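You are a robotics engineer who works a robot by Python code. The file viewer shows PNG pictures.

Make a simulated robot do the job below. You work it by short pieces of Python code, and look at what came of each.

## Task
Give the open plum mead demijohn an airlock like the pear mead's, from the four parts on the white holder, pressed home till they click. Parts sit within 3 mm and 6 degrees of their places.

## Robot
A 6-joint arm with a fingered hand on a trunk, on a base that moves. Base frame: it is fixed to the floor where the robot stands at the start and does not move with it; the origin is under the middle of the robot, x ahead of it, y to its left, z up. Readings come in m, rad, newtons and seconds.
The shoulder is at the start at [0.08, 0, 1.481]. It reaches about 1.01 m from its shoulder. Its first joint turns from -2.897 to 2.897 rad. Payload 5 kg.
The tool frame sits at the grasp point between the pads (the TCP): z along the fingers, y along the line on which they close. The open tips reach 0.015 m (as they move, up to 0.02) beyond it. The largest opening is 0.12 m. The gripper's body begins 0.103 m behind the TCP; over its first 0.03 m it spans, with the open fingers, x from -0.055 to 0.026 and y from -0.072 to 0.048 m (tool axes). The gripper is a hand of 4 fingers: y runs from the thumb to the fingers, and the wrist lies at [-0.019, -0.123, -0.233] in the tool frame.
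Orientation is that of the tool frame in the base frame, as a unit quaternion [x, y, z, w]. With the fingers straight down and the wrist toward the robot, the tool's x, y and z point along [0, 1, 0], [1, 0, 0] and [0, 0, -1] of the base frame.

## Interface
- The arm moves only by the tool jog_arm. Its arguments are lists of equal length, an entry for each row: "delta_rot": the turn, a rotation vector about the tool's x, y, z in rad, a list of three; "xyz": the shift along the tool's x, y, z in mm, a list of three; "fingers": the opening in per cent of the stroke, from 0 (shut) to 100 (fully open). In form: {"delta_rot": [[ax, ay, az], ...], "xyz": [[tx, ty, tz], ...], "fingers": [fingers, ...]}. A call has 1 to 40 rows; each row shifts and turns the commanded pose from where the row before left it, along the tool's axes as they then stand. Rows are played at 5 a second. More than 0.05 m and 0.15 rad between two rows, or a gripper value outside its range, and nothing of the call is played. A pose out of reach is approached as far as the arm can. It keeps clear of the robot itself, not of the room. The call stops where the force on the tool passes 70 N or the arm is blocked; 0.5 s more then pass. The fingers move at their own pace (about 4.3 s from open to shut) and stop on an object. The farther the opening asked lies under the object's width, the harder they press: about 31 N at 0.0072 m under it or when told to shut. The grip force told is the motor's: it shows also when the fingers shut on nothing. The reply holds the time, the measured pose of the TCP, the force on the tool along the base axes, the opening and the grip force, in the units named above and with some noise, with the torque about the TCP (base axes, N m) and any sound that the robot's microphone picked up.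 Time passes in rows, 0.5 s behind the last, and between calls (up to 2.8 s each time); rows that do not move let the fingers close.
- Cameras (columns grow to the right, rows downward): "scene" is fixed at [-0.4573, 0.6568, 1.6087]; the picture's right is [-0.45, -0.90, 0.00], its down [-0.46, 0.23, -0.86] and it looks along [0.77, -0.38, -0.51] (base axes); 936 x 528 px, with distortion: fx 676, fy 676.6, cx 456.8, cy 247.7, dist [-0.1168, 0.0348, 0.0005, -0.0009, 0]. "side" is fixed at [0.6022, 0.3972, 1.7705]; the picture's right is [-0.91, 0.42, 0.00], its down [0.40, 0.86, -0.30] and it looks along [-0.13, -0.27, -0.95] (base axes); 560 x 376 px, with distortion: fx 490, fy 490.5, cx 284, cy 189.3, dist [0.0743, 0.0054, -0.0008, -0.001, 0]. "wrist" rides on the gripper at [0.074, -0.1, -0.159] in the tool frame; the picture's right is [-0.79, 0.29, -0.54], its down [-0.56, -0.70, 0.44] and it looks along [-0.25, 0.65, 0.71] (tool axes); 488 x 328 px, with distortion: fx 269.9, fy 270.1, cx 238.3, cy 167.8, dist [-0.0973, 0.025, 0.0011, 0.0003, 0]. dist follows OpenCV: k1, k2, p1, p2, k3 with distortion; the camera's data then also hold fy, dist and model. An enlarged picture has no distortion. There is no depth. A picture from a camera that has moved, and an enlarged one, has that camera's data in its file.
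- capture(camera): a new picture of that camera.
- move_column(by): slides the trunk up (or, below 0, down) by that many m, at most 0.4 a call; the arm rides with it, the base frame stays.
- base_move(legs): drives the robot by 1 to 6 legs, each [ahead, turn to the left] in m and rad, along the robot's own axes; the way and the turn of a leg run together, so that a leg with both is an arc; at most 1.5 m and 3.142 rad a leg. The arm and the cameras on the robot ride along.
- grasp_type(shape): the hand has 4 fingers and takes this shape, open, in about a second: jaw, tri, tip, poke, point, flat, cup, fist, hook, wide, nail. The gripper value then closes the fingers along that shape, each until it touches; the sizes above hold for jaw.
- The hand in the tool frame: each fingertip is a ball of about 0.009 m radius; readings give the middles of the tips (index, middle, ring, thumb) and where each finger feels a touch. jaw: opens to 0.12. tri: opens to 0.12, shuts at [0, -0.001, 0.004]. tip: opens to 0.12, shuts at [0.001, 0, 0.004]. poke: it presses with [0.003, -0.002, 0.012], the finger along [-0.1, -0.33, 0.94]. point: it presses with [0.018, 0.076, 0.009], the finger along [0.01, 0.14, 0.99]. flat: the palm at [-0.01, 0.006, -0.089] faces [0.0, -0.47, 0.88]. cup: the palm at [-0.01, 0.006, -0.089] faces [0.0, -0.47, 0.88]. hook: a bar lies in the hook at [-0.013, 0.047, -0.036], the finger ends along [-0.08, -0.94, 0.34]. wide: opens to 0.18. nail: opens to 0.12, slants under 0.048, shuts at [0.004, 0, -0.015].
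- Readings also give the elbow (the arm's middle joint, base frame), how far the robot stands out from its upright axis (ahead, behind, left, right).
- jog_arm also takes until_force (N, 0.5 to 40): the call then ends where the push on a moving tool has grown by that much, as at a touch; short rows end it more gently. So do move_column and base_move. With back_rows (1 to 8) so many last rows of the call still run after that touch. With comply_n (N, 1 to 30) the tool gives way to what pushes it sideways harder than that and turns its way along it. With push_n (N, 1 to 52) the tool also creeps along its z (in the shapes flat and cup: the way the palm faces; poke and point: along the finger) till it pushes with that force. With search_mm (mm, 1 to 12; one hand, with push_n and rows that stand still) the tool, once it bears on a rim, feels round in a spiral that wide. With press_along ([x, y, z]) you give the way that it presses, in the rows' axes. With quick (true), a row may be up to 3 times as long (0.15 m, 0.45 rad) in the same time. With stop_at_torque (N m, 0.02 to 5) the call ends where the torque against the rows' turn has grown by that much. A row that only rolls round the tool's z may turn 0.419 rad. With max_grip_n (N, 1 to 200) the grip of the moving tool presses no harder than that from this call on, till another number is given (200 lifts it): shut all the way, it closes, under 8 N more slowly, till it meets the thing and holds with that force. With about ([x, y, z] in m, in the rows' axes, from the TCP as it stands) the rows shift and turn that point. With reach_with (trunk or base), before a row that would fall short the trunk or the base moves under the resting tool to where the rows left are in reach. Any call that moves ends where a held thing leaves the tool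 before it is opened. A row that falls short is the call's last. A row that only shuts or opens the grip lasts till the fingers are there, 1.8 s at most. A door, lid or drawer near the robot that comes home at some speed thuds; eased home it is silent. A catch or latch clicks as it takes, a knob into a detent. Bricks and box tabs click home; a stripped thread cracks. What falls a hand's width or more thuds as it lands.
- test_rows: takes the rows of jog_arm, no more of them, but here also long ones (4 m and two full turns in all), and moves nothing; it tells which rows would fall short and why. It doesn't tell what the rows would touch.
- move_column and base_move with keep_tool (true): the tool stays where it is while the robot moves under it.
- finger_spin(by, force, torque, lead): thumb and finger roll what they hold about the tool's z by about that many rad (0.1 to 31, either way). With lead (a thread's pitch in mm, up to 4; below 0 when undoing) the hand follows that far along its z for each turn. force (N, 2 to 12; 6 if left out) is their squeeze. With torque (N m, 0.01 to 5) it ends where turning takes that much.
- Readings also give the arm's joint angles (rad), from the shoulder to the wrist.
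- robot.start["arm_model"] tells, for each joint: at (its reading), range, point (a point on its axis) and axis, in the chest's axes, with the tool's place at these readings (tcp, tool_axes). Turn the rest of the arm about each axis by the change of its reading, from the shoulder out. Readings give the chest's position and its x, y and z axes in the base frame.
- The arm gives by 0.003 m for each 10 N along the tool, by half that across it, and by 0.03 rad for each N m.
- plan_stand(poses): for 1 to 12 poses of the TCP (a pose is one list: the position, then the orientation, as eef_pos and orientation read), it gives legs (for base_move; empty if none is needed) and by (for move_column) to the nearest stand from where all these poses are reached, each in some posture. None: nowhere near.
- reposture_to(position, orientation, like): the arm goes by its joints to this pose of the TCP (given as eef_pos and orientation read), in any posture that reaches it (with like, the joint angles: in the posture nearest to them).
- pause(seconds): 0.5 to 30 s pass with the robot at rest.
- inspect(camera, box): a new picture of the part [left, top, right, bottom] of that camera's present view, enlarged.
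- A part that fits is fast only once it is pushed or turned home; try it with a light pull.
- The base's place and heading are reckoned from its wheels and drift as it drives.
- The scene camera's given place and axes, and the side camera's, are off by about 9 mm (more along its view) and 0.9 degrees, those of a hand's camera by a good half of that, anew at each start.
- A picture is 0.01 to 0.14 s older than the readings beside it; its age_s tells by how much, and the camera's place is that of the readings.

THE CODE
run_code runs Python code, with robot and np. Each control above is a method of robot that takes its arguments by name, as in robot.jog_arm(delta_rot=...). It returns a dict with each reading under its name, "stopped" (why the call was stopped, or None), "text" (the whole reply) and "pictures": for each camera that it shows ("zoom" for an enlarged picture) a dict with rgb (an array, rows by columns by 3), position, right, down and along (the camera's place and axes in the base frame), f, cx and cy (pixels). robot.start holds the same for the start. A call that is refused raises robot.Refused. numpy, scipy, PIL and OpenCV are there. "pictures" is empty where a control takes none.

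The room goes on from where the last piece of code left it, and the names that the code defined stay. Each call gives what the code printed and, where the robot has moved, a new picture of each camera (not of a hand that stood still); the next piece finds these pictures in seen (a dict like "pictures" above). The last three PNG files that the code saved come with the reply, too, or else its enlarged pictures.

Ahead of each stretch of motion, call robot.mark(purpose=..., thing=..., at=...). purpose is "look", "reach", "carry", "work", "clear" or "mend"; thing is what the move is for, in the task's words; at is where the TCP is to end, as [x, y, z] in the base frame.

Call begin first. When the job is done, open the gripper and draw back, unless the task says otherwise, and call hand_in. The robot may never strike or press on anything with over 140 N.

Request:
begin()

```text
The code runs in /workdir/runs/start0.
time_s: 0.0
eef_pos: [0.7123, -0.0487, 1.0883]
orientation: [0.707, 0.707, 0.001, 0.0]
ft_force: [0.1, -0.6, -0.6]
ft_torque: [0.0, 0.0, -0.02]
width: 0.1198
finger_force: 0.1
shape: jaw
fingertips: [[0.008, 0.068, 0.0039], [-0.0142, 0.0694, 0.0048], [-0.0359, 0.0694, 0.0002], [0.0004, -0.0685, 0.0026]]
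joint angles: [0.133, 0.487, 0.0, 1.758, 0.08, -1.604, -0.105]
elbow: [0.3016, -0.0291, 1.1405]
trunk travel left (down, up): [-0.76, 0.08]
robot x, y, heading: [-0.0001, 0.0012, -0.0]
stands out: [0.805, 0.296, 0.338, 0.338]
chest position: [-0.0008, -0.0008, 1.4809]
chest axes: [[1.0, 0.0, -0.0001], [0.0, 1.0, 0.0], [0.0001, 0.0, 1.0]]
at 0 s; pictures: scene, wrist, side
```

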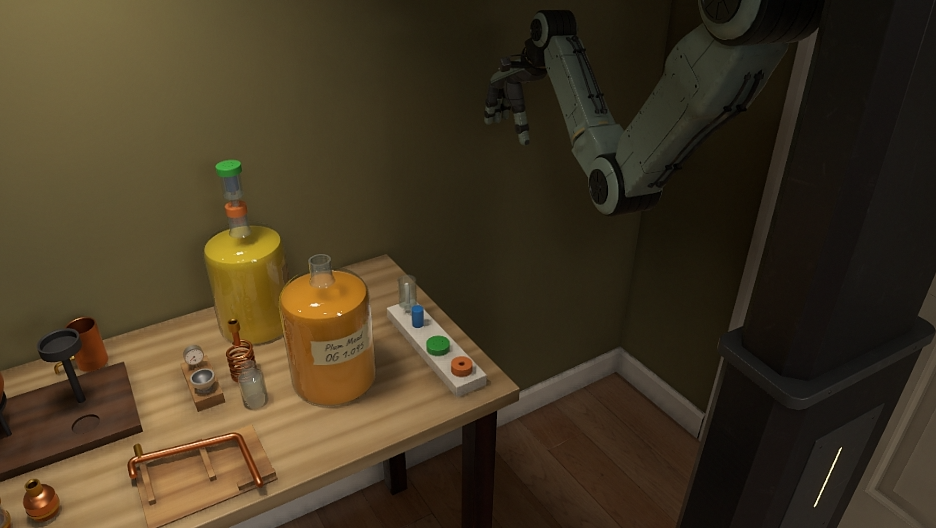

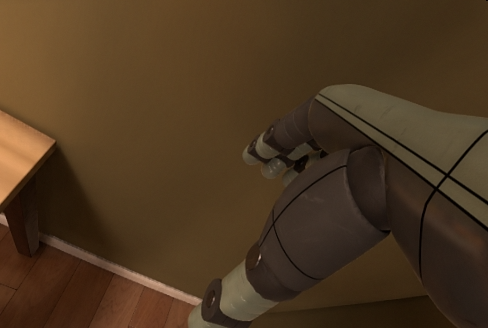

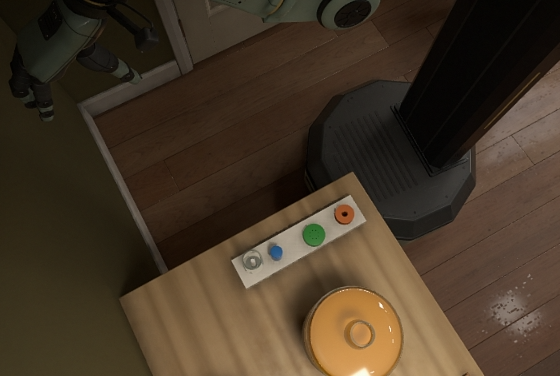

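```python
from PIL import Image
import json
print({k:(v if k!='pictures' else None) for k,v in robot.start.items()})
for k,p in robot.start['pictures'].items():
    print(k,{a:b for a,b in p.items() if a!='rgb'})
def zoom(cam,box,name):
    r=robot.inspect(camera=cam,box=box)
    p=r['pictures']['zoom']
    Image.fromarray(p['rgb']).save(name+'.png')
    return p
z1=zoom('scene',[190,150,280,250],'z1')
z2=zoom('scene',[375,265,505,405],'z2')
z3=zoom('side',[225,185,375,295],'z3')
print({a:b for a,b in z1.items() if a!='rgb'}, z1['rgb'].shape)
```

```text
{'stopped': None, 'text': 'time_s: 0.0\neef_pos: [0.7123, -0.0487, 1.0883]\norientation: [0.707, 0.707, 0.001, 0.0]\nft_force: [0.1, -0.6, -0.6]\nft_torque: [0.0, 0.0, -0.02]\nwidth: 0.1198\nfinger_force: 0.1\nshape: jaw\nfingertips: [[0.008, 0.068, 0.0039], [-0.0142, 0.0694, 0.0048], [-0.0359, 0.0694, 0.0002], [0.0004, -0.0685, 0.0026]]\njoint angles: [0.133, 0.487, 0.0, 1.758, 0.08, -1.604, -0.105]\nelbow: [0.3016, -0.0291, 1.1405]\ntrunk travel left (down, up): [-0.76, 0.08]\nrobot x, y, heading: [-0.0001, 0.0012, -0.0]\nstands out: [0.805, 0.296, 0.338, 0.338]\nchest position: [-0.0008, -0.0008, 1.4809]\nchest axes: [[1.0, 0.0, -0.0001], [0.0, 1.0, 0.0], [0.0001, 0.0, 1.0]]', 'time_s': 0.0, 'eef_pos': [0.7123, -0.0487, 1.0883], 'orientation': [0.707, 0.707, 0.001, 0.0], 'ft_force': [0.1, -0.6, -0.6], 'ft_torque': [0.0, 0.0, -0.02], 'width': 0.1198, 'finger_force': 0.1, 'shape': 'jaw', 'fingertips': [[0.008, 0.068, 0.0039], [-0.0142, 0.0694, 0.0048], [-0.0359, 0.0694, 0.0002], [0.0004, -0.0685, 0.0026]], 'joint angles': [0.133, 0.487, 0.0, 1.758, 0.08, -1.604, -0.105], 'elbow': [0.3016, -0.0291, 1.1405], 'trunk travel left (down, up)': [-0.76, 0.08], 'robot x, y, heading': [-0.0001, 0.0012, -0.0], 'stands out': [0.805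, 0.296, 0.338, 0.338], 'chest position': [-0.0008, -0.0008, 1.4809], 'chest axes': [[1.0, 0.0, -0.0001], [0.0, 1.0, 0.0], [0.0001, 0.0, 1.0]], 'pictures': None, 'arm_model': {'at': [0.13317, 0.48712, 0.0, 1.75772, 0.07994, -1.60326, -0.10402], 'range': [[-2.86234, 2.86234], [-1.15192, 2.16421], [0.0, 0.0], [0.03491, 2.56563], [-2.86234, 2.86234], [-2.00713, 2.00713], [-3.00197, 3.00197]], 'point': [[0.0799, 0.0, 0.1051], [0.0799, 0.0, 0.0001], [0.1365, -0.0076, -0.1078], [0.3027, -0.0298, -0.3415], [0.4109, -0.0443, -0.3039], [0.5898, -0.0683, -0.1596], [0.6319, -0.0683, -0.2155]], 'axis': [[0.0001, 0.0, -1.0], [-0.1328, -0.9911, 0.0], [0.0, 0.0, 0.0], [-0.1328, -0.9911, 0.0], [0.7743, -0.1038, 0.6242], [-0.083, -0.9946, -0.0624], [0.6018, -0.0001, -0.7986]], 'slides': [False, False, False, False, False, False, False], 'tcp': [0.7127, -0.0489, -0.3926], 'tool_axes': [[0.0, 1.0, -0.0001], [1.0, 0.0, 0.0], [0.0, -0.0001, -1.0]]}}
scene {'position': array([-0.4573,  0.6568,  1.6087]), 'right': array([-0.4457, -0.8952,  0.    ]), 'down': array([-0.4607,  0.2293, -0.8574]), 'along': array([ 0.7676, -0.3821, -0.5146]), 'f': 676.0, 'cx': 456.8, 'cy': 247.7, 'fy': 676.6, 'dist': array([-0.1168,  0.0348,  0.0005, -0.0009,  0.    ]), 'model': 'radial', 'age_s': 0.051}
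wrist {'position': array([0.6147, 0.0259, 1.2477]), 'right': array([ 0.2871, -0.7893,  0.5427]), 'down': array([-0.7007, -0.5594, -0.4429]), 'along': array([ 0.6531, -0.2531, -0.7137]), 'f': 269.9, 'cx': 238.3, 'cy': 167.8, 'fy': 270.1, 'dist': array([-0.0973,  0.025 ,  0.0011,  0.0003,  0.    ]), 'model': 'radial', 'age_s': 0.036}
side {'position': array([0.6022, 0.3972, 1.7705]), 'right': array([-0.9072,  0.4207,  0.    ]), 'down': array([ 0.4011,  0.8649, -0.3018]), 'along': array([-0.127 , -0.2738, -0.9534]), 'f': 490.0, 'cx': 284.0, 'cy': 189.3, 'fy': 490.5, 'dist': array([ 0.0743,  0.0054, -0.0008, -0.001 ,  0.    ]), 'model': 'radial', 'age_s': 0.088}
{'position': array([-0.4573,  0.6568,  1.6087]), 'right': array([-0.4457, -0.8952,  0.    ]), 'down': array([-0.4607,  0.2293, -0.8574]), 'along': array([ 0.7676, -0.3821, -0.5146]), 'f': 3485.6, 'cx': 1628.4, 'cy': 513.7, 'age_s': 0.051} (526, 936, 3)
at 0 s; pictures: z1.png, z2.png, z3.png
```

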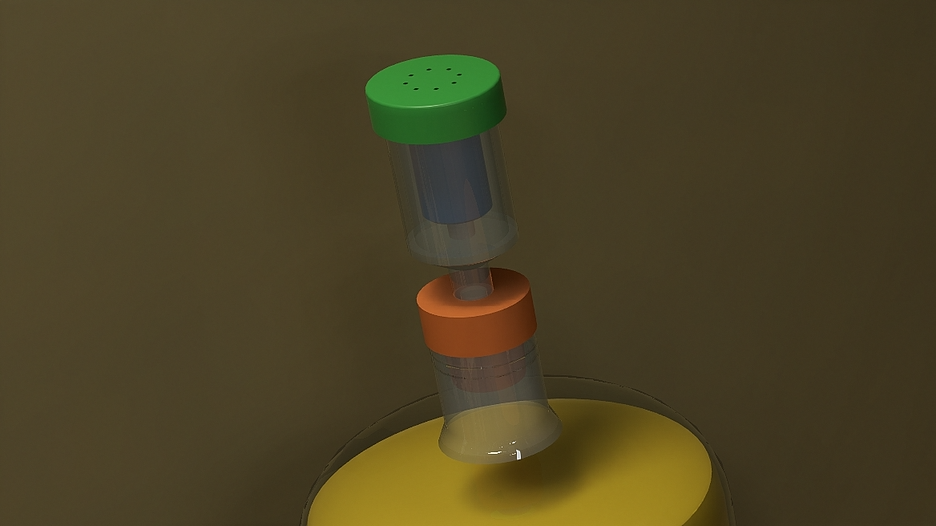

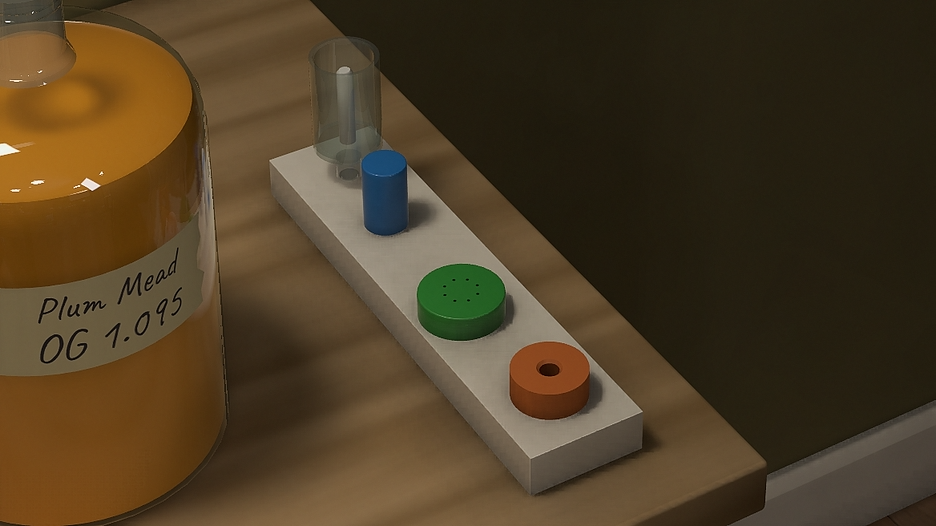

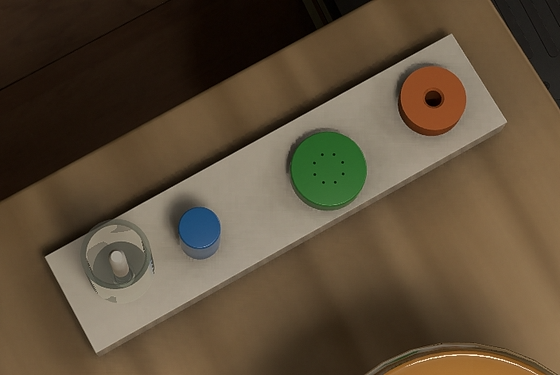

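```python
z4=zoom('scene',[365,265,453,335],'z4')
z5=zoom('scene',[412,325,500,400],'z5')
z6=zoom('scene',[276,235,364,315],'z6')
for z in (z4,z5,z6): print(z['f'],z['cx'],z['cy'],z['rgb'].shape)
```

```text
5054.6 826.3 -129.1 (526, 936, 3)
4691.3 473.0 -536.7 (526, 936, 3)
4406.8 1365.6 83.5 (526, 936, 3)
at 0 s; pictures: z4.png, z5.png, z6.png
```

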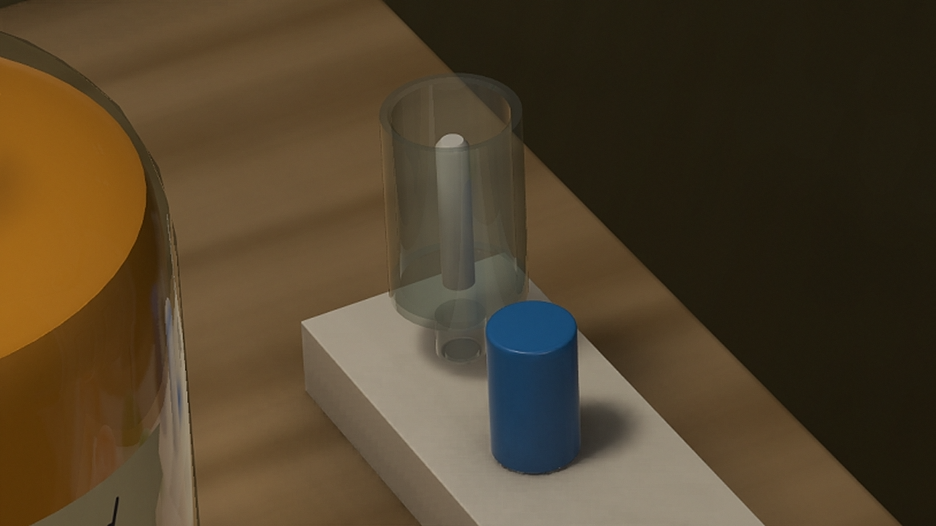

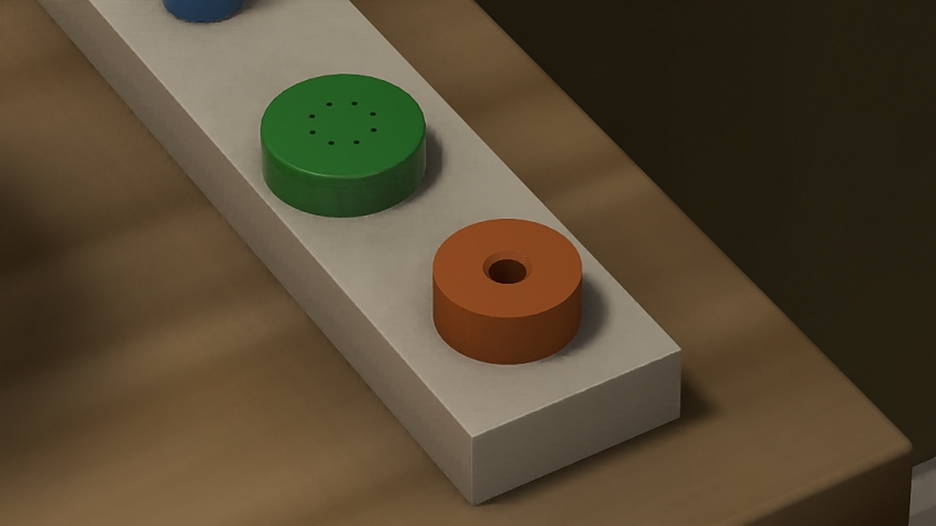

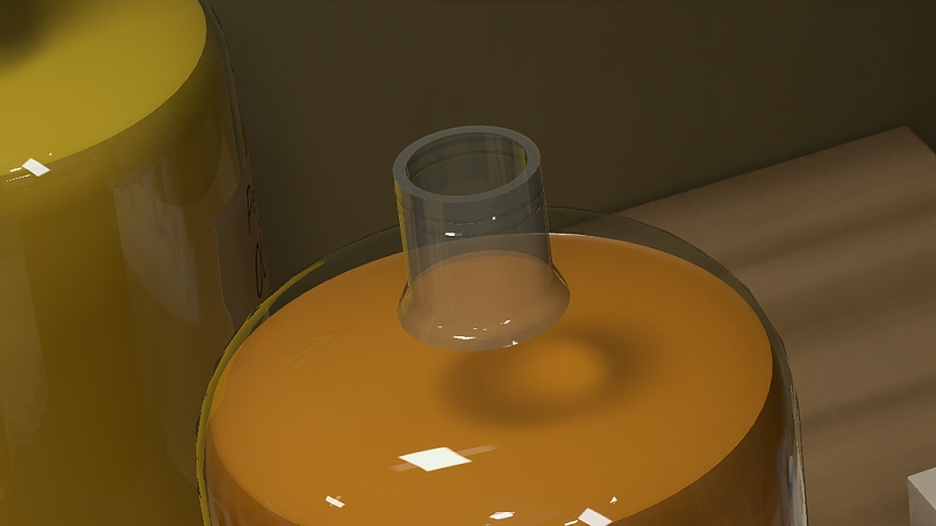

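```python
z7=zoom('side',[222,228,312,290],'z7')
z8=zoom('side',[288,190,378,252],'z8')
z9=zoom('side',[314,303,404,365],'z9')
for z in (z7,z8,z9): print(z['f'],z['cx'],z['cy'],z['rgb'].shape)
```

```text
2983.7 383.2 -235.4 (375, 560, 3)
2972.1 -16.6 -4.5 (375, 560, 3)
3007.0 -177.2 -692.4 (375, 560, 3)
at 0 s; pictures: z7.png, z8.png, z9.png
```

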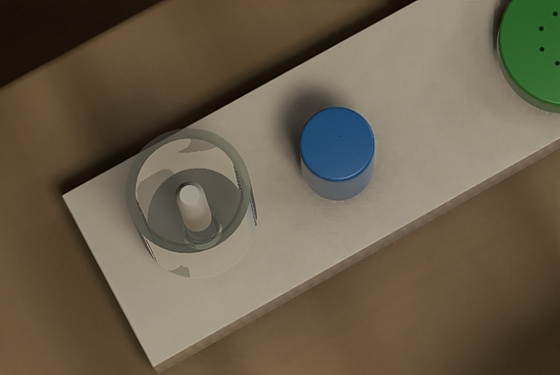

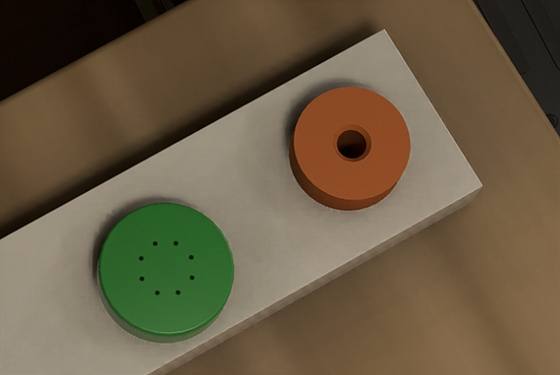

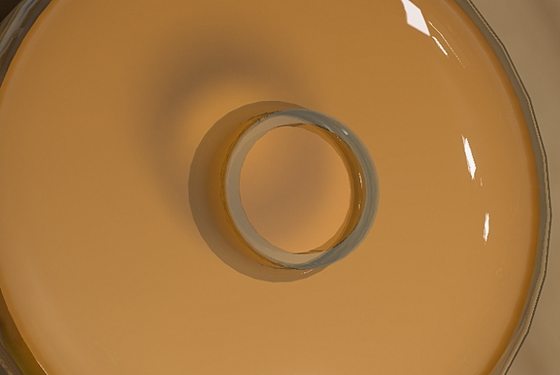

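```python
import cv2
from scipy.spatial.transform import Rotation as Rot
from scipy.optimize import least_squares
np.set_printoptions(precision=4,suppress=True,linewidth=150)
def nrm(p,uv):
    uv=np.array(uv,float)
    if 'dist' in p:
        K=np.array([[p['f'],0,p['cx']],[0,p['fy'],p['cy']],[0,0,1]])
        return cv2.undistortPointsIter(uv.reshape(1,1,2),K,np.array(p['dist']),None,None,(3,50,1e-9)).ravel()
    return np.array([(uv[0]-p['cx'])/p['f'],(uv[1]-p['cy'])/p['f']])
def camR(p): return np.array([p['right'],p['down'],p['along']]).T
def ray(p,uv):
    n=nrm(p,uv); d=camR(p)@np.array([n[0],n[1],1]); return np.array(p['position']),d/np.linalg.norm(d)
def tri(*rays):
    A=np.zeros((3,3));b=np.zeros(3)
    for o,d in rays:
        M=np.eye(3)-np.outer(d,d);A+=M;b+=M@o
    x=np.linalg.solve(A,b)
    return x,[np.linalg.norm(np.cross(x-o,d)) for o,d in rays]
obs={'bung':[(z5,(507.5,267.5)),(z8,(352,143))],
'cap':[(z5,(343,123)),(z8,(166.7,268))],
'bell':[(z4,(531.5,326)),(z7,(337.5,143))],
'body':[(z4,(450.5,113)),(z7,(188,190))],
'tube':[(z4,(452,140)),(z7,(190,194))],
'neck':[(z6,(467,164)),(z9,(302,190))],
'c1':[(z5,(681,350)),(z8,(385,29))],
'c2':[(z5,(472,436)),(z8,(482,185))],
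'c3':[(z4,(302,321)),(z7,(155,366))],
}
for k,o in obs.items():
    print(k,*tri(*[ray(*a) for a in o]))
h1=zoom('scene',[470,75,560,155],'h1')
h2=zoom('side',[0,30,150,130],'h2')
```

```text
bung [0.3831 0.2228 0.7973] [np.float64(0.005243925123195614), np.float64(0.005243925123195589)]
cap [0.4584 0.2349 0.7953] [np.float64(0.005361078871521591), np.float64(0.005361078871521544)]
bell [0.544  0.2393 0.8207] [np.float64(0.005517616552019005), np.float64(0.005517616552019055)]
body [0.594  0.2397 0.8584] [np.float64(0.005572550288464869), np.float64(0.005572550288464786)]
tube [0.5939 0.2397 0.8498] [np.float64(0.005632889862918701), np.float64(0.005632889862918768)]
neck [0.4917 0.4349 1.0162] [np.float64(0.0037227215090326164), np.float64(0.00372272150903272)]
c1 [0.3506 0.1883 0.7814] [np.float64(0.005369854478306069), np.float64(0.005369854478305951)]
c2 [0.3458 0.2517 0.7812] [np.float64(0.005231313454678168), np.float64(0.005231313454678265)]
c3 [0.6262 0.2741 0.7798] [np.float64(0.005570654666906954), np.float64(0.0055706546669069944)]
at 0 s; pictures: h1.png, h2.png
```

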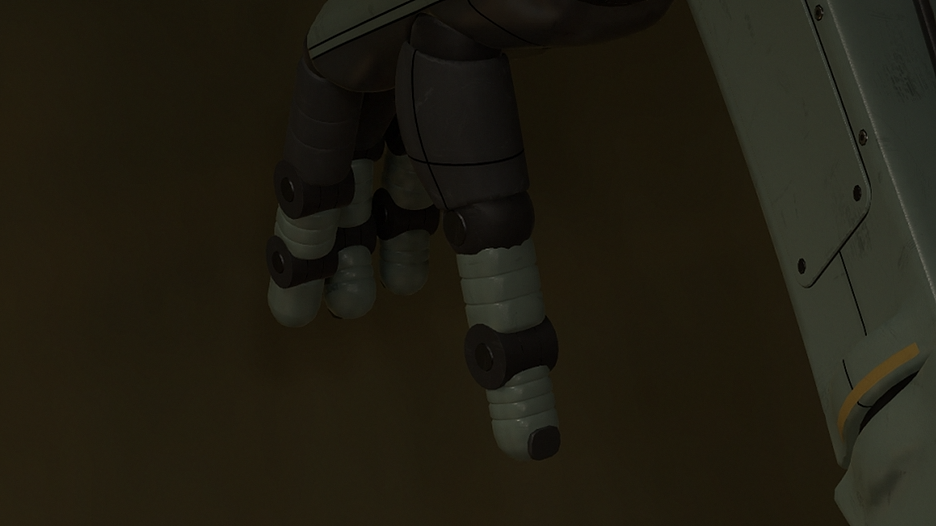

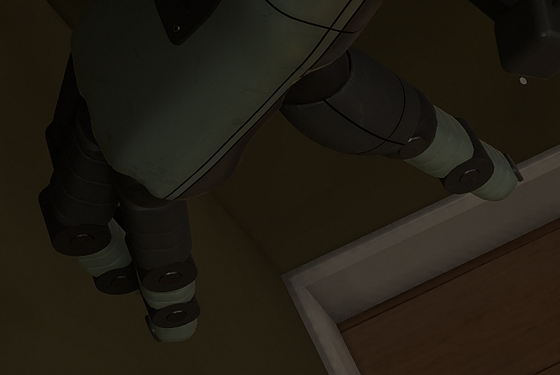

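```python
def proj(p,X):
    X=np.atleast_2d(X); c=(X-p['position'])@camR(p)
    x=c[:,0]/c[:,2];y=c[:,1]/c[:,2]
    if 'dist' in p:
        k1,k2,p1,p2,k3=p['dist'];r2=x*x+y*y;s=1+k1*r2+k2*r2*r2+k3*r2**3
        x,y=x*s+2*p1*x*y+p2*(r2+2*x*x),y*s+p1*(r2+2*y*y)+2*p2*x*y
    return np.c_[p['cx']+p['f']*x,p['cy']+p.get('fy',p['f'])*y]
def tipsW(s):
    return np.array(s['eef_pos'])+Rot.from_quat(s['orientation']).apply(np.array(s['fingertips']))
def bright(im,g=0.55): return (255*(im/255.)**g).astype(np.uint8)
def overlay_tips(p,s,name,g=0.55,sc=1):
    im=bright(p['rgb'],g).copy()
    im=cv2.resize(im,None,fx=sc,fy=sc,interpolation=cv2.INTER_CUBIC)
    for X in tipsW(s):
        uv=(proj(p,X)[0]+0.5)*sc-0.5; r=sc*0.009*p['f']/((X-p['position'])@p['along'])
        cv2.circle(im,(int(uv[0]*16),int(uv[1]*16)),int(r*16),(255,0,0),1,cv2.LINE_AA,4)
        print(name,uv/sc,r/sc)
    Image.fromarray(im).save(name+'.png')
S=robot.start
overlay_tips(h1,S,'o1');overlay_tips(h2,S,'o2',sc=2);overlay_tips(S['pictures']['wrist'],S,'o3',sc=2)
```

```text
o1 [302.4657 301.3653] 26.354214284504007
o1 [357.02   292.5124] 26.17744846883138
o1 [412.2658 270.0346] 26.073979004990786
o1 [530.9863 429.8684] 28.305116621168683
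o2 [199.6905 346.1059] 22.202275053771526
o2 [181.3865 303.4399] 22.003527632433713
o2 [160.9426 254.872 ] 21.957541147548596
o2 [510.5493 203.5393] 21.67231079628533
o3 [251.4484 160.7731] 10.059114831886287
o3 [269.9468 173.8458] 9.76799518740651
o3 [290.6096 184.6454] 9.681235736940346
o3 [202.7653 326.3495] 15.827346865856772
at 0 s; pictures: o1.png, o2.png, o3.png
```

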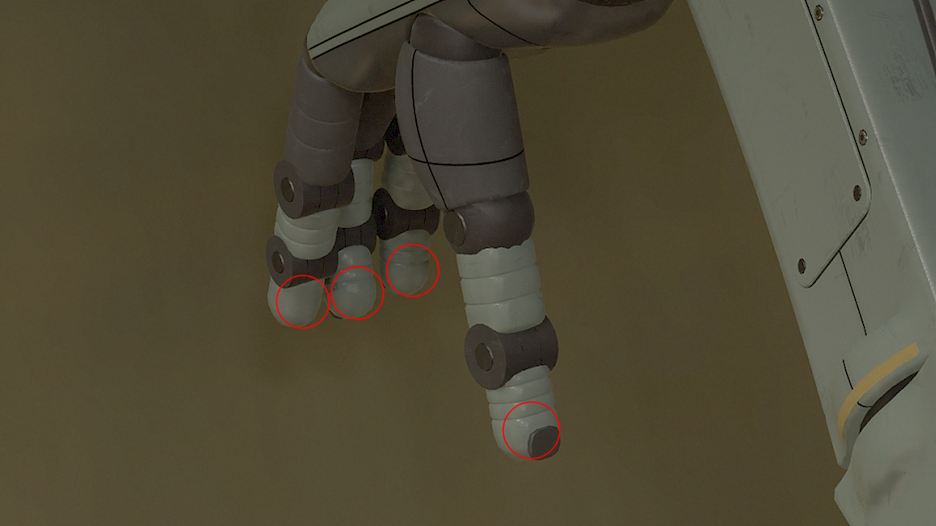

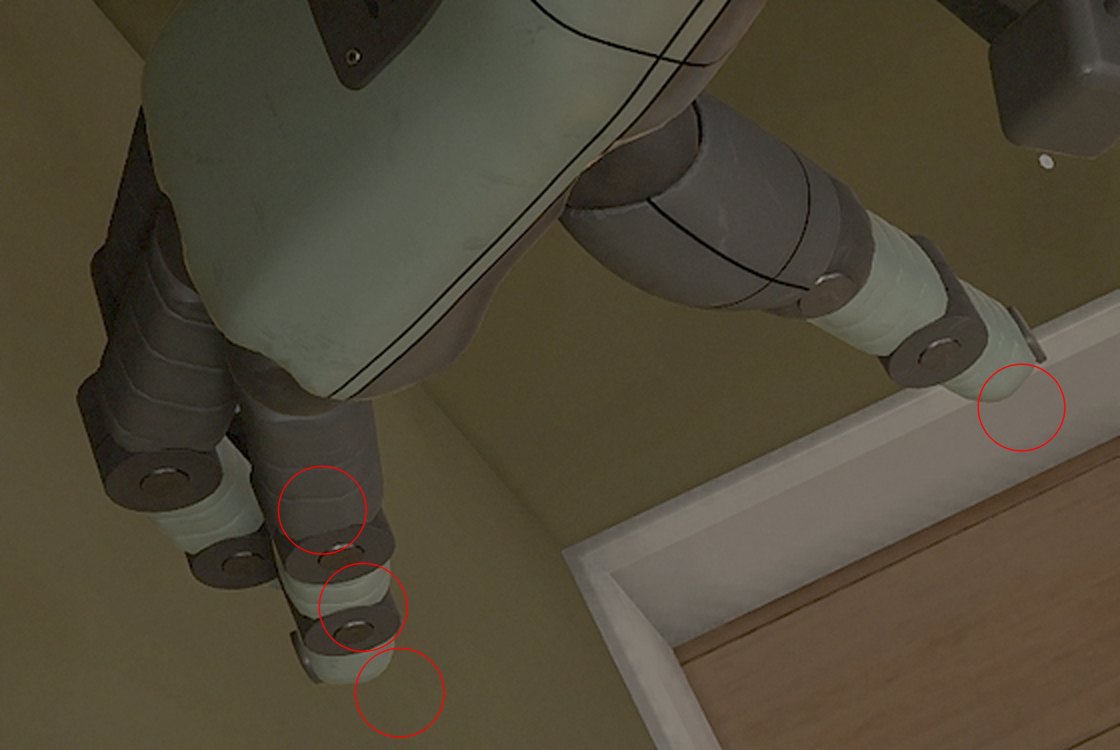

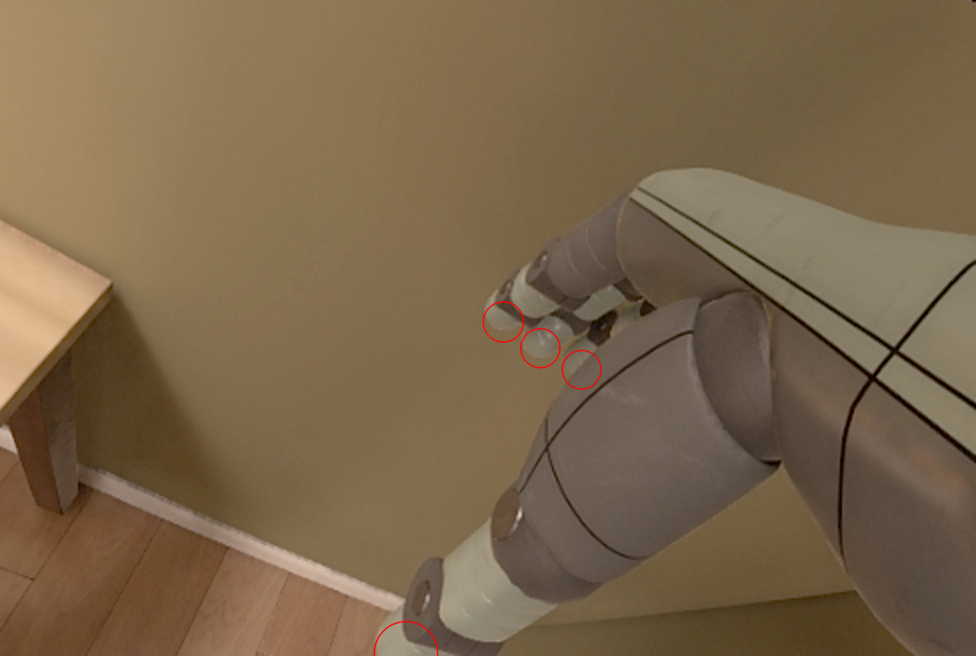

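```python
def Rdown(yaw_deg):
    a=np.radians(yaw_deg); y=np.array([np.cos(a),np.sin(a),0]); z=np.array([0,0,-1.]); x=np.cross(y,z)
    return Rot.from_matrix(np.array([x,y,z]).T)
def rows_from(p0,R0,poses,fing):
    dr=[];dx=[]
    p,R=np.array(p0),R0
    for (q,Q) in poses:
        dx.append((R.inv().apply(np.array(q)-p)*1000).tolist()); dr.append((R.inv()*Q).as_rotvec().tolist()); p,R=np.array(q),Q
    if np.isscalar(fing): fing=[fing]*len(poses)
    return dict(delta_rot=dr,xyz=dx,fingers=[float(f) for f in fing])
p0=np.array(S['eef_pos']);R0=Rot.from_quat(S['orientation'])
for yaw in (20,45,70):
    R=Rdown(yaw)
    P=[(0.383,0.223,0.9),(0.383,0.223,0.79),(0.383,0.223,0.95),(0.49,0.435,1.08),(0.49,0.435,1.02),(0.594,0.24,1.0),(0.594,0.24,0.84),(0.49,0.435,1.19),(0.458,0.235,0.79)]
    r=robot.test_rows(**rows_from(p0,R0,[(q,R) for q in P],50))
    print(yaw,r['text'])
    print(robot.plan_stand(poses=[list(q)+R.as_quat().tolist() for q in P])['text'])
pa=zoom('scene',[195,155,270,243],'pa')
Image.fromarray(cv2.resize(bright(pa['rgb'][:,300:650],0.7),None,fx=2,fy=2,interpolation=cv2.INTER_CUBIC)).save('pa.png')
```

```text
20 would fall short: row 2, 3 (row 2: the arm would meet the robot's body; short by 0.102 m and 0.0 rad; another posture of the arm reaches the last pose; with reach_with the robot looks for a place from which the rows are in reach)
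fingertips at the last pose, as now bent (base frame): [[0.519, 0.265, 0.786], [0.528, 0.245, 0.785], [0.535, 0.224, 0.79], [0.393, 0.211, 0.788]]
legs: []
by: 0.0
45 would fall short: row 2, 3 (row 2: the arm would meet the robot's body; short by 0.11 m and 0.0 rad; another posture of the arm reaches the last pose; with reach_with the robot looks for a place from which the rows are in reach)
fingertips at the last pose, as now bent (base frame): [[0.501, 0.288, 0.786], [0.517, 0.273, 0.785], [0.532, 0.258, 0.79], [0.409, 0.186, 0.788]]
legs: []
by: 0.0
70 every row is in reach
fingertips at the last pose, as now bent (base frame): [[0.474, 0.301, 0.786], [0.495, 0.294, 0.785], [0.515, 0.287, 0.79], [0.434, 0.169, 0.788]]
legs: []
by: 0.0
at 0 s; pictures: scene, wrist, side, pa.png
```

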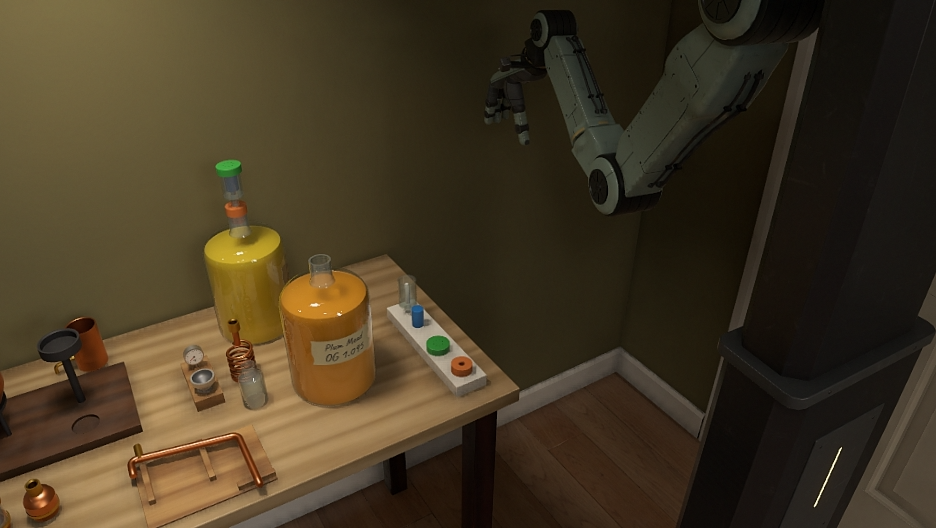

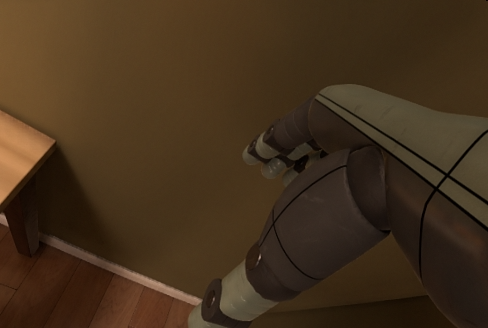

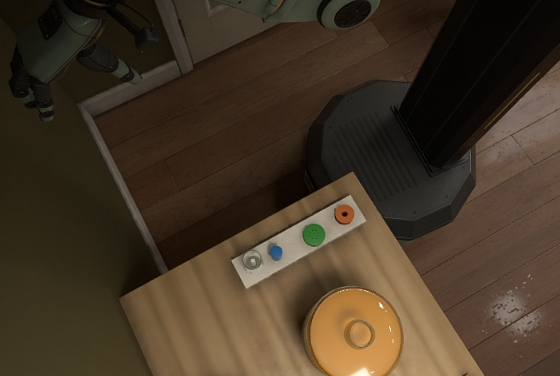

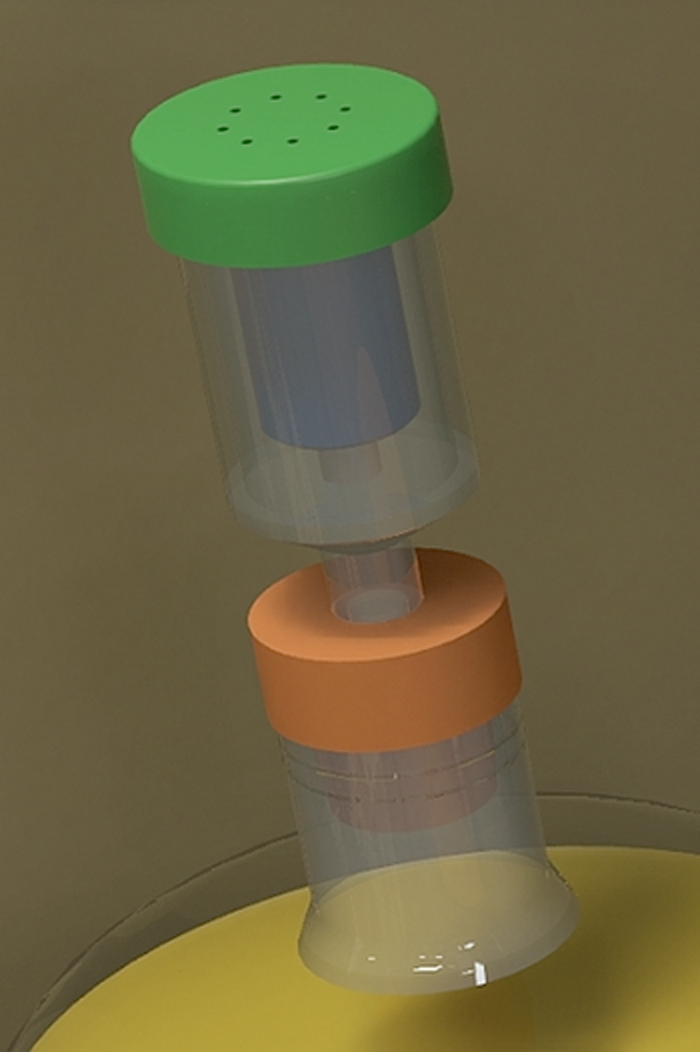

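```python
AM=S['arm_model']
def fk(q,chest=(0,0,1.481)):
    T=np.eye(4);pts=[]
    for i in range(7):
        a=np.array(AM['axis'][i]);pt=np.array(AM['point'][i])
        pts.append(T[:3,:3]@pt+T[:3,3]+chest)
        if np.linalg.norm(a)<.5: continue
        Rm=Rot.from_rotvec(a/np.linalg.norm(a)*(q[i]-AM['at'][i])).as_matrix()
        M=np.eye(4);M[:3,:3]=Rm;M[:3,3]=pt-Rm@pt;T=T@M
    return T[:3,:3]@np.array(AM['tcp'])+T[:3,3]+chest, Rot.from_matrix(T[:3,:3]@np.array(AM['tool_axes']).T),np.array(pts)
def ik(p,R,q0,chest=(0,0,1.481)):
    def f(q):
        a,b,_=fk(q,chest);return np.r_[a-p,0.3*(b*R.inv()).as_rotvec(),q[2]]
    r=least_squares(f,q0);return r.x,fk(r.x,chest)[2],r.cost
for yaw in (60,70,80,90):
    q=np.array(AM['at']);print('yaw',yaw)
    R=Rdown(yaw)
    for t in np.linspace(0,1,8):
        q,pts,c=ik(p0+(np.array(P[0])-p0)*t,Rdown(yaw*t),q)
    for p in P:
        q,pts,c=ik(np.array(p),R,q);print(p,q.round(2),'elbow',pts[3].round(3),'wr',pts[5].round(3),round(c,6))
    print(robot.test_rows(**rows_from(p0,R0,[(q,R) for q in P],50))['text'].split('\n')[0])
```

```text
yaw 60
(0.383, 0.223, 0.9) [-0.39 -0.24  0.    2.09  0.39 -1.33 -0.65] elbow [ 0.027 -0.022  1.076] wr [0.338 0.107 1.133] 0.0
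(0.383, 0.223, 0.79) [-0.39 -0.24 -0.    1.77  0.44 -1.03 -0.79] elbow [ 0.026 -0.022  1.076] wr [0.338 0.107 1.023] 0.0
(0.383, 0.223, 0.95) [-0.39 -0.2   0.    2.21  0.38 -1.48 -0.59] elbow [ 0.039 -0.017  1.075] wr [0.338 0.107 1.183] 0.0
(0.49, 0.435, 1.08) [-0.72  0.42 -0.    1.85  0.2  -1.65 -0.25] elbow [0.23  0.131 1.124] wr [0.445 0.319 1.313] 0.0
(0.49, 0.435, 1.02) [-0.72  0.34  0.    1.77  0.2  -1.49 -0.28] elbow [0.211 0.114 1.111] wr [0.445 0.319 1.253] 0.0
(0.594, 0.24, 1.0) [-0.26  0.33 -0.    1.73  0.44 -1.57 -0.68] elbow [0.242 0.043 1.108] wr [0.549 0.124 1.233] 0.0
(0.594, 0.24, 0.84) [-0.26  0.27  0.    1.34  0.48 -1.17 -0.88] elbow [0.22  0.037 1.099] wr [0.549 0.124 1.073] 0.0
(0.49, 0.435, 1.19) [-0.72  0.59 -0.    1.94  0.21 -1.91 -0.2 ] elbow [0.276 0.171 1.165] wr [0.445 0.319 1.423] 0.0
(0.458, 0.235, 0.79) [-0.34 -0.06  0.    1.6   0.46 -1.07 -0.83] elbow [0.095 0.005 1.072] wr [0.413 0.119 1.023] 0.0
every row is in reach
yaw 70
(0.383, 0.223, 0.9) [-0.35 -0.19 -0.    2.05  0.49 -1.43 -0.84] elbow [ 0.042 -0.014  1.074] wr [0.359 0.101 1.133] 0.0
(0.383, 0.223, 0.79) [-0.35 -0.2  -0.    1.73  0.53 -1.14 -1.  ] elbow [ 0.041 -0.014  1.074] wr [0.359 0.101 1.023] 0.0
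(0.383, 0.223, 0.95) [-0.35 -0.16 -0.    2.17  0.48 -1.56 -0.77] elbow [ 0.055 -0.009  1.073] wr [0.359 0.101 1.183] 0.0
(0.49, 0.435, 1.08) [-0.68  0.44  0.    1.81  0.32 -1.67 -0.41] elbow [0.242 0.131 1.129] wr [0.466 0.313 1.313] 0.0
(0.49, 0.435, 1.02) [-0.68  0.37 -0.    1.73  0.32 -1.53 -0.46] elbow [0.223 0.116 1.116] wr [0.466 0.313 1.253] 0.0
(0.594, 0.24, 1.0) [-0.24  0.37  0.    1.67  0.53 -1.63 -0.84] elbow [0.258 0.043 1.115] wr [0.57  0.118 1.233] 0.0
(0.594, 0.24, 0.84) [-0.24  0.32 -0.    1.27  0.56 -1.25 -1.08] elbow [0.239 0.038 1.106] wr [0.57  0.118 1.073] 0.0
(0.49, 0.435, 1.19) [-0.68  0.61 -0.    1.9   0.34 -1.92 -0.33] elbow [0.287 0.168 1.171] wr [0.466 0.313 1.423] 0.0
(0.458, 0.235, 0.79) [-0.31 -0.01 -0.    1.55  0.55 -1.16 -1.04] elbow [0.112 0.01  1.074] wr [0.434 0.113 1.023] 0.0
every row is in reach
yaw 80
(0.383, 0.223, 0.9) [-0.32 -0.14  0.    2.01  0.56 -1.53 -1.01] elbow [ 0.061 -0.006  1.073] wr [0.381 0.099 1.133] 0.0
(0.383, 0.223, 0.79) [-0.32 -0.15 -0.    1.69  0.59 -1.26 -1.19] elbow [ 0.059 -0.007  1.073] wr [0.381 0.099 1.023] 0.0
(0.383, 0.223, 0.95) [-0.32 -0.11 -0.    2.13  0.56 -1.66 -0.93] elbow [ 0.073 -0.002  1.072] wr [0.381 0.099 1.183] 0.0
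(0.49, 0.435, 1.08) [-0.65  0.47  0.    1.75  0.42 -1.71 -0.57] elbow [0.255 0.133 1.136] wr [0.488 0.311 1.313] 0.0
(0.49, 0.435, 1.02) [-0.65  0.41 -0.    1.67  0.42 -1.57 -0.64] elbow [0.236 0.119 1.122] wr [0.488 0.311 1.253] 0.0
(0.594, 0.24, 1.0) [-0.22  0.42 -0.    1.59  0.59 -1.7  -1.  ] elbow [0.275 0.044 1.125] wr [0.592 0.116 1.233] 0.0
(0.594, 0.24, 0.84) [-0.22  0.38  0.    1.18  0.61 -1.32 -1.26] elbow [0.261 0.041 1.117] wr [0.592 0.116 1.073] 0.0
(0.49, 0.435, 1.19) [-0.65  0.64 -0.    1.84  0.45 -1.94 -0.46] elbow [0.298 0.166 1.178] wr [0.488 0.311 1.423] 0.0
(0.458, 0.235, 0.79) [-0.29  0.04 -0.    1.49  0.6  -1.27 -1.22] elbow [0.132 0.015 1.076] wr [0.456 0.111 1.023] 0.0
every row is in reach
yaw 90
(0.383, 0.223, 0.9) [-0.3  -0.09 -0.    1.96  0.61 -1.63 -1.16] elbow [0.081 0.    1.072] wr [0.402 0.1   1.133] 0.0
(0.383, 0.223, 0.79) [-0.3  -0.1   0.    1.64  0.63 -1.37 -1.35] elbow [ 0.079 -0.     1.072] wr [0.402 0.1   1.023] 0.0
(0.383, 0.223, 0.95) [-0.3  -0.06 -0.    2.07  0.62 -1.75 -1.07] elbow [0.093 0.004 1.072] wr [0.402 0.1   1.183] 0.0
(0.49, 0.435, 1.08) [-0.63  0.51 -0.    1.69  0.52 -1.75 -0.73] elbow [0.268 0.137 1.145] wr [0.509 0.312 1.313] 0.0
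(0.49, 0.435, 1.02) [-0.63  0.45 -0.    1.6   0.51 -1.62 -0.8 ] elbow [0.251 0.124 1.131] wr [0.509 0.312 1.253] 0.0
(0.594, 0.24, 1.0) [-0.22  0.47 -0.    1.5   0.64 -1.77 -1.16] elbow [0.293 0.047 1.135] wr [0.613 0.117 1.233] 0.0
(0.594, 0.24, 0.84) [-0.22  0.44 -0.    1.08  0.64 -1.4  -1.43] elbow [0.284 0.045 1.13 ] wr [0.613 0.117 1.073] 0.0
(0.49, 0.435, 1.19) [-0.63  0.67 -0.    1.78  0.56 -1.97 -0.6 ] elbow [0.309 0.167 1.187] wr [0.509 0.312 1.423] 0.0
(0.458, 0.235, 0.79) [-0.27  0.09  0.    1.43  0.63 -1.36 -1.38] elbow [0.153 0.021 1.079] wr [0.477 0.112 1.023] 0.0
every row is in reach
at 0 s; pictures: scene, wrist, side
```

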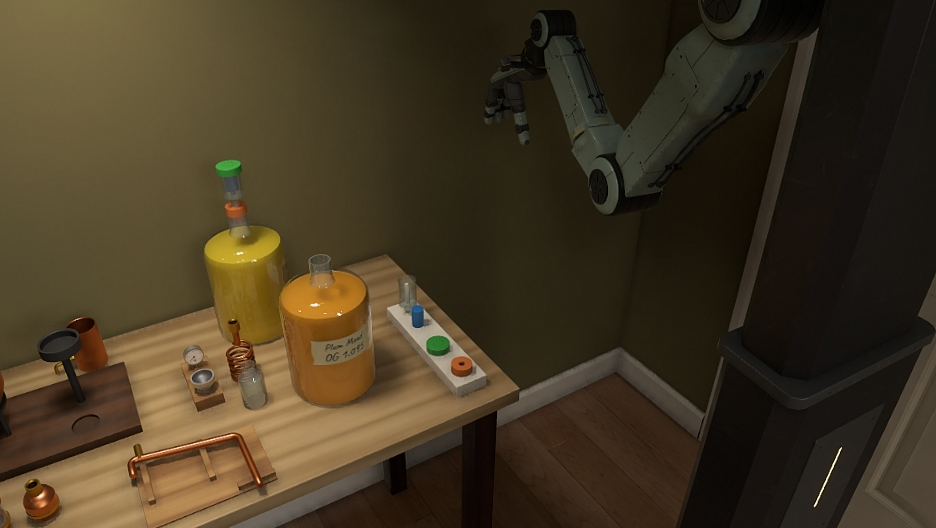

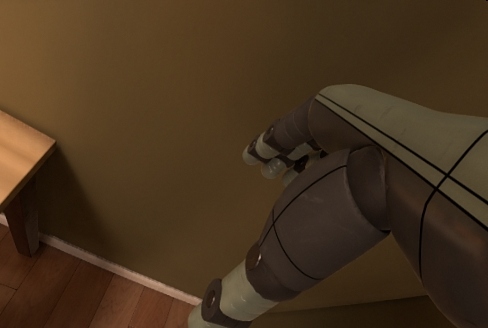

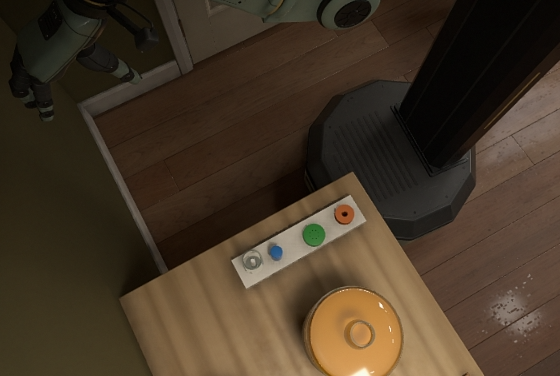

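```python
from scipy.spatial.transform import Slerp
cur={'p':p0.copy(),'R':R0,'f':100.}
LOG=[]
def show(r):
    keep=[l for l in r['text'].split('\n') if not l.startswith(('elbow','robot x','stands out','chest axes','trunk travel'))]
    print('\n'.join(keep))
def bez(ctrl,t):
    c=[np.array(a,float) for a in ctrl]
    while len(c)>1: c=[a*(1-t)+b*t for a,b in zip(c[:-1],c[1:])]
    return c[0]
def path(ctrl,R1=None,f1=None,n=10,ease=True):
    R1=R1 if R1 is not None else cur['R']; f1=cur['f'] if f1 is None else f1
    ctrl=[cur['p']]+list(ctrl)
    tt=np.linspace(0,1,400);pp=np.array([bez(ctrl,t) for t in tt]);s=np.r_[0,np.cumsum(np.linalg.norm(np.diff(pp,axis=0),axis=1))]
    u=np.arange(1,n+1)/n
    if ease: u=0.35*u+0.65*(3*u**2-2*u**3)
    sl=Slerp([0,1],Rot.concatenate([cur['R'],R1]))
    poses=[(bez(ctrl,np.interp(a*s[-1],s,tt)) if s[-1]>1e-9 else pp[0],sl(min(a,1))) for a in u]
    return poses,[cur['f']+(f1-cur['f'])*a for a in np.minimum(1,np.arange(1,n+1)/(0.8*n))]
def play(poses,fing,**kw):
    r=robot.jog_arm(**rows_from(cur['p'],cur['R'],poses,fing),**kw)
    LOG.append(r);show(r)
    print('aim',np.array(poses[-1][0]),'err mm',(np.array(r['eef_pos'])-poses[-1][0])*1000,'rot err deg',np.degrees((Rot.from_quat(r['orientation'])*poses[-1][1].inv()).as_rotvec()))
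    cur['p']=np.array(r['eef_pos']);cur['R']=Rot.from_quat(r['orientation']);cur['f']=fing if np.isscalar(fing) else fing[-1]
    return r
RW=Rdown(80)
robot.mark(purpose='reach',thing='orange bung on the white holder',at=[0.385,0.224,0.87])
r=robot.grasp_type(shape='tri');show(r)
s1=play(*path([(0.385,0.224,0.98),(0.385,0.224,0.87)],RW,55,n=16))
```

```text
time_s: 0.9
eef_pos: [0.7122, -0.0487, 1.0884]
orientation: [0.707, 0.707, 0.001, 0.0]
ft_force: [-0.8, -0.8, -0.3]
ft_torque: [0.01, -0.03, 0.0]
width: 0.1185
finger_force: 0.0
shape: tri
fingertips: [[0.0107, 0.0684, 0.0039], [-0.0107, 0.0686, 0.0052], [-0.033, -0.0078, -0.0628], [0.0001, -0.0701, 0.0024]]
joint angles: [0.133, 0.487, 0.0, 1.758, 0.08, -1.604, -0.105]
chest position: [-0.0008, -0.0008, 1.4809]
time_s: 4.5
eef_pos: [0.3841, 0.2231, 0.8695]
orientation: [0.086, 0.996, 0.0, 0.0]
ft_force: [0.3, 0.5, -0.3]
ft_torque: [0.03, 0.02, 0.04]
width: 0.0656
finger_force: 0.1
shape: tri
fingertips: [[0.0115, 0.0426, 0.0054], [-0.0122, 0.0412, 0.004], [-0.0326, -0.0082, -0.0649], [-0.0004, -0.0429, 0.0031]]
joint angles: [-0.316, -0.15, 0.0, 1.923, 0.565, -1.456, -1.056]
joints allow a turn about the tool's z of: [0.524, -1.047]
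chest position: [-0.0007, -0.0008, 1.481]
aim [0.385 0.224 0.87 ] err mm [-0.9 -0.9 -0.5] rot err deg [0.   0.   0.13]
at 5 s; pictures: scene, wrist, side
```

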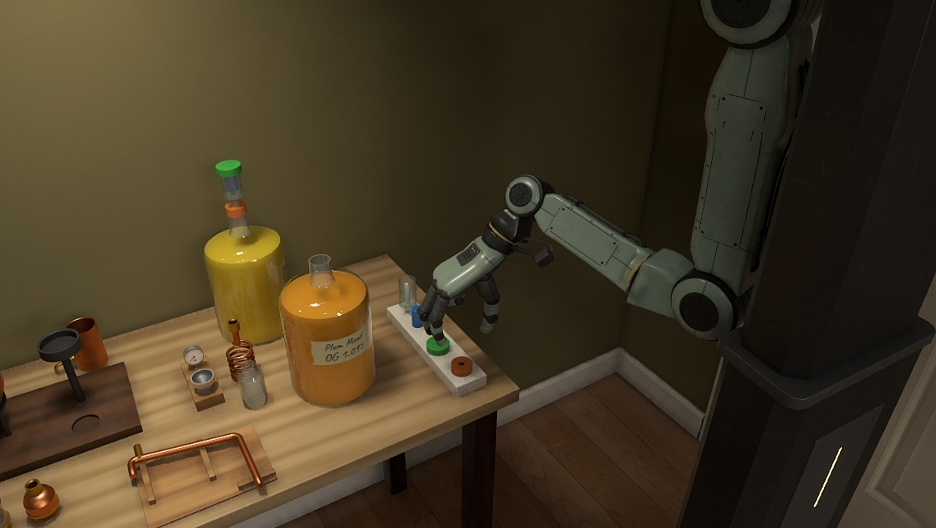

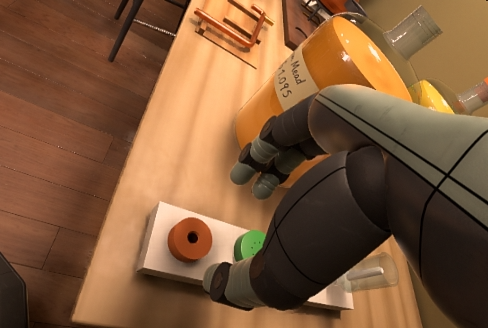

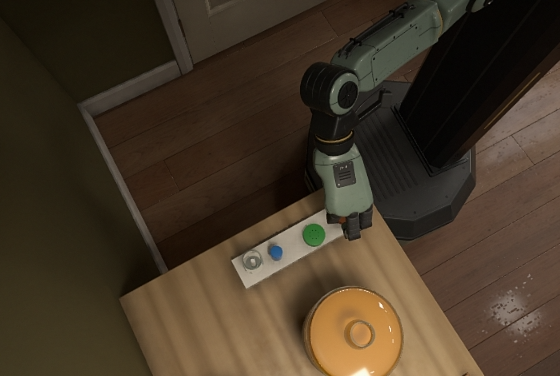

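```python
w1=seen['wrist']
a1=zoom('scene',[410,280,510,360],'a1')
a2=zoom('wrist',[130,195,250,285],'a2')
a3=zoom('wrist',[200,140,300,210],'a3')
overlay_tips(a1,s1,'a1',g=0.6);overlay_tips(a2,s1,'a2',g=0.8,sc=2);overlay_tips(a3,s1,'a3',g=0.8,sc=2)
```

```text
a1 [355.2223 403.2244] 33.874523830437376
a1 [336.581  344.8975] 33.33269854825288
a1 [490.58    63.4783] 33.51786783022028
a1 [645.8271 313.2423] 33.04393446408628
a2 [422.3677 -60.4695] 37.722845623411615
a2 [500.8368  -4.9259] 37.06296240661528
a2 [783.1155 135.7115] 55.62866216822661
a2 [345.2445 312.6916] 49.77520722472738
a3 [193.7966 175.7543] 50.1837856146022
a3 [298.1864 249.6456] 49.305924007527956
a3 [673.7099 436.7395] 74.00440794277866
a3 [ 91.1974 672.1813] 66.21738861444379
at 5 s; pictures: a1.png, a2.png, a3.png
```

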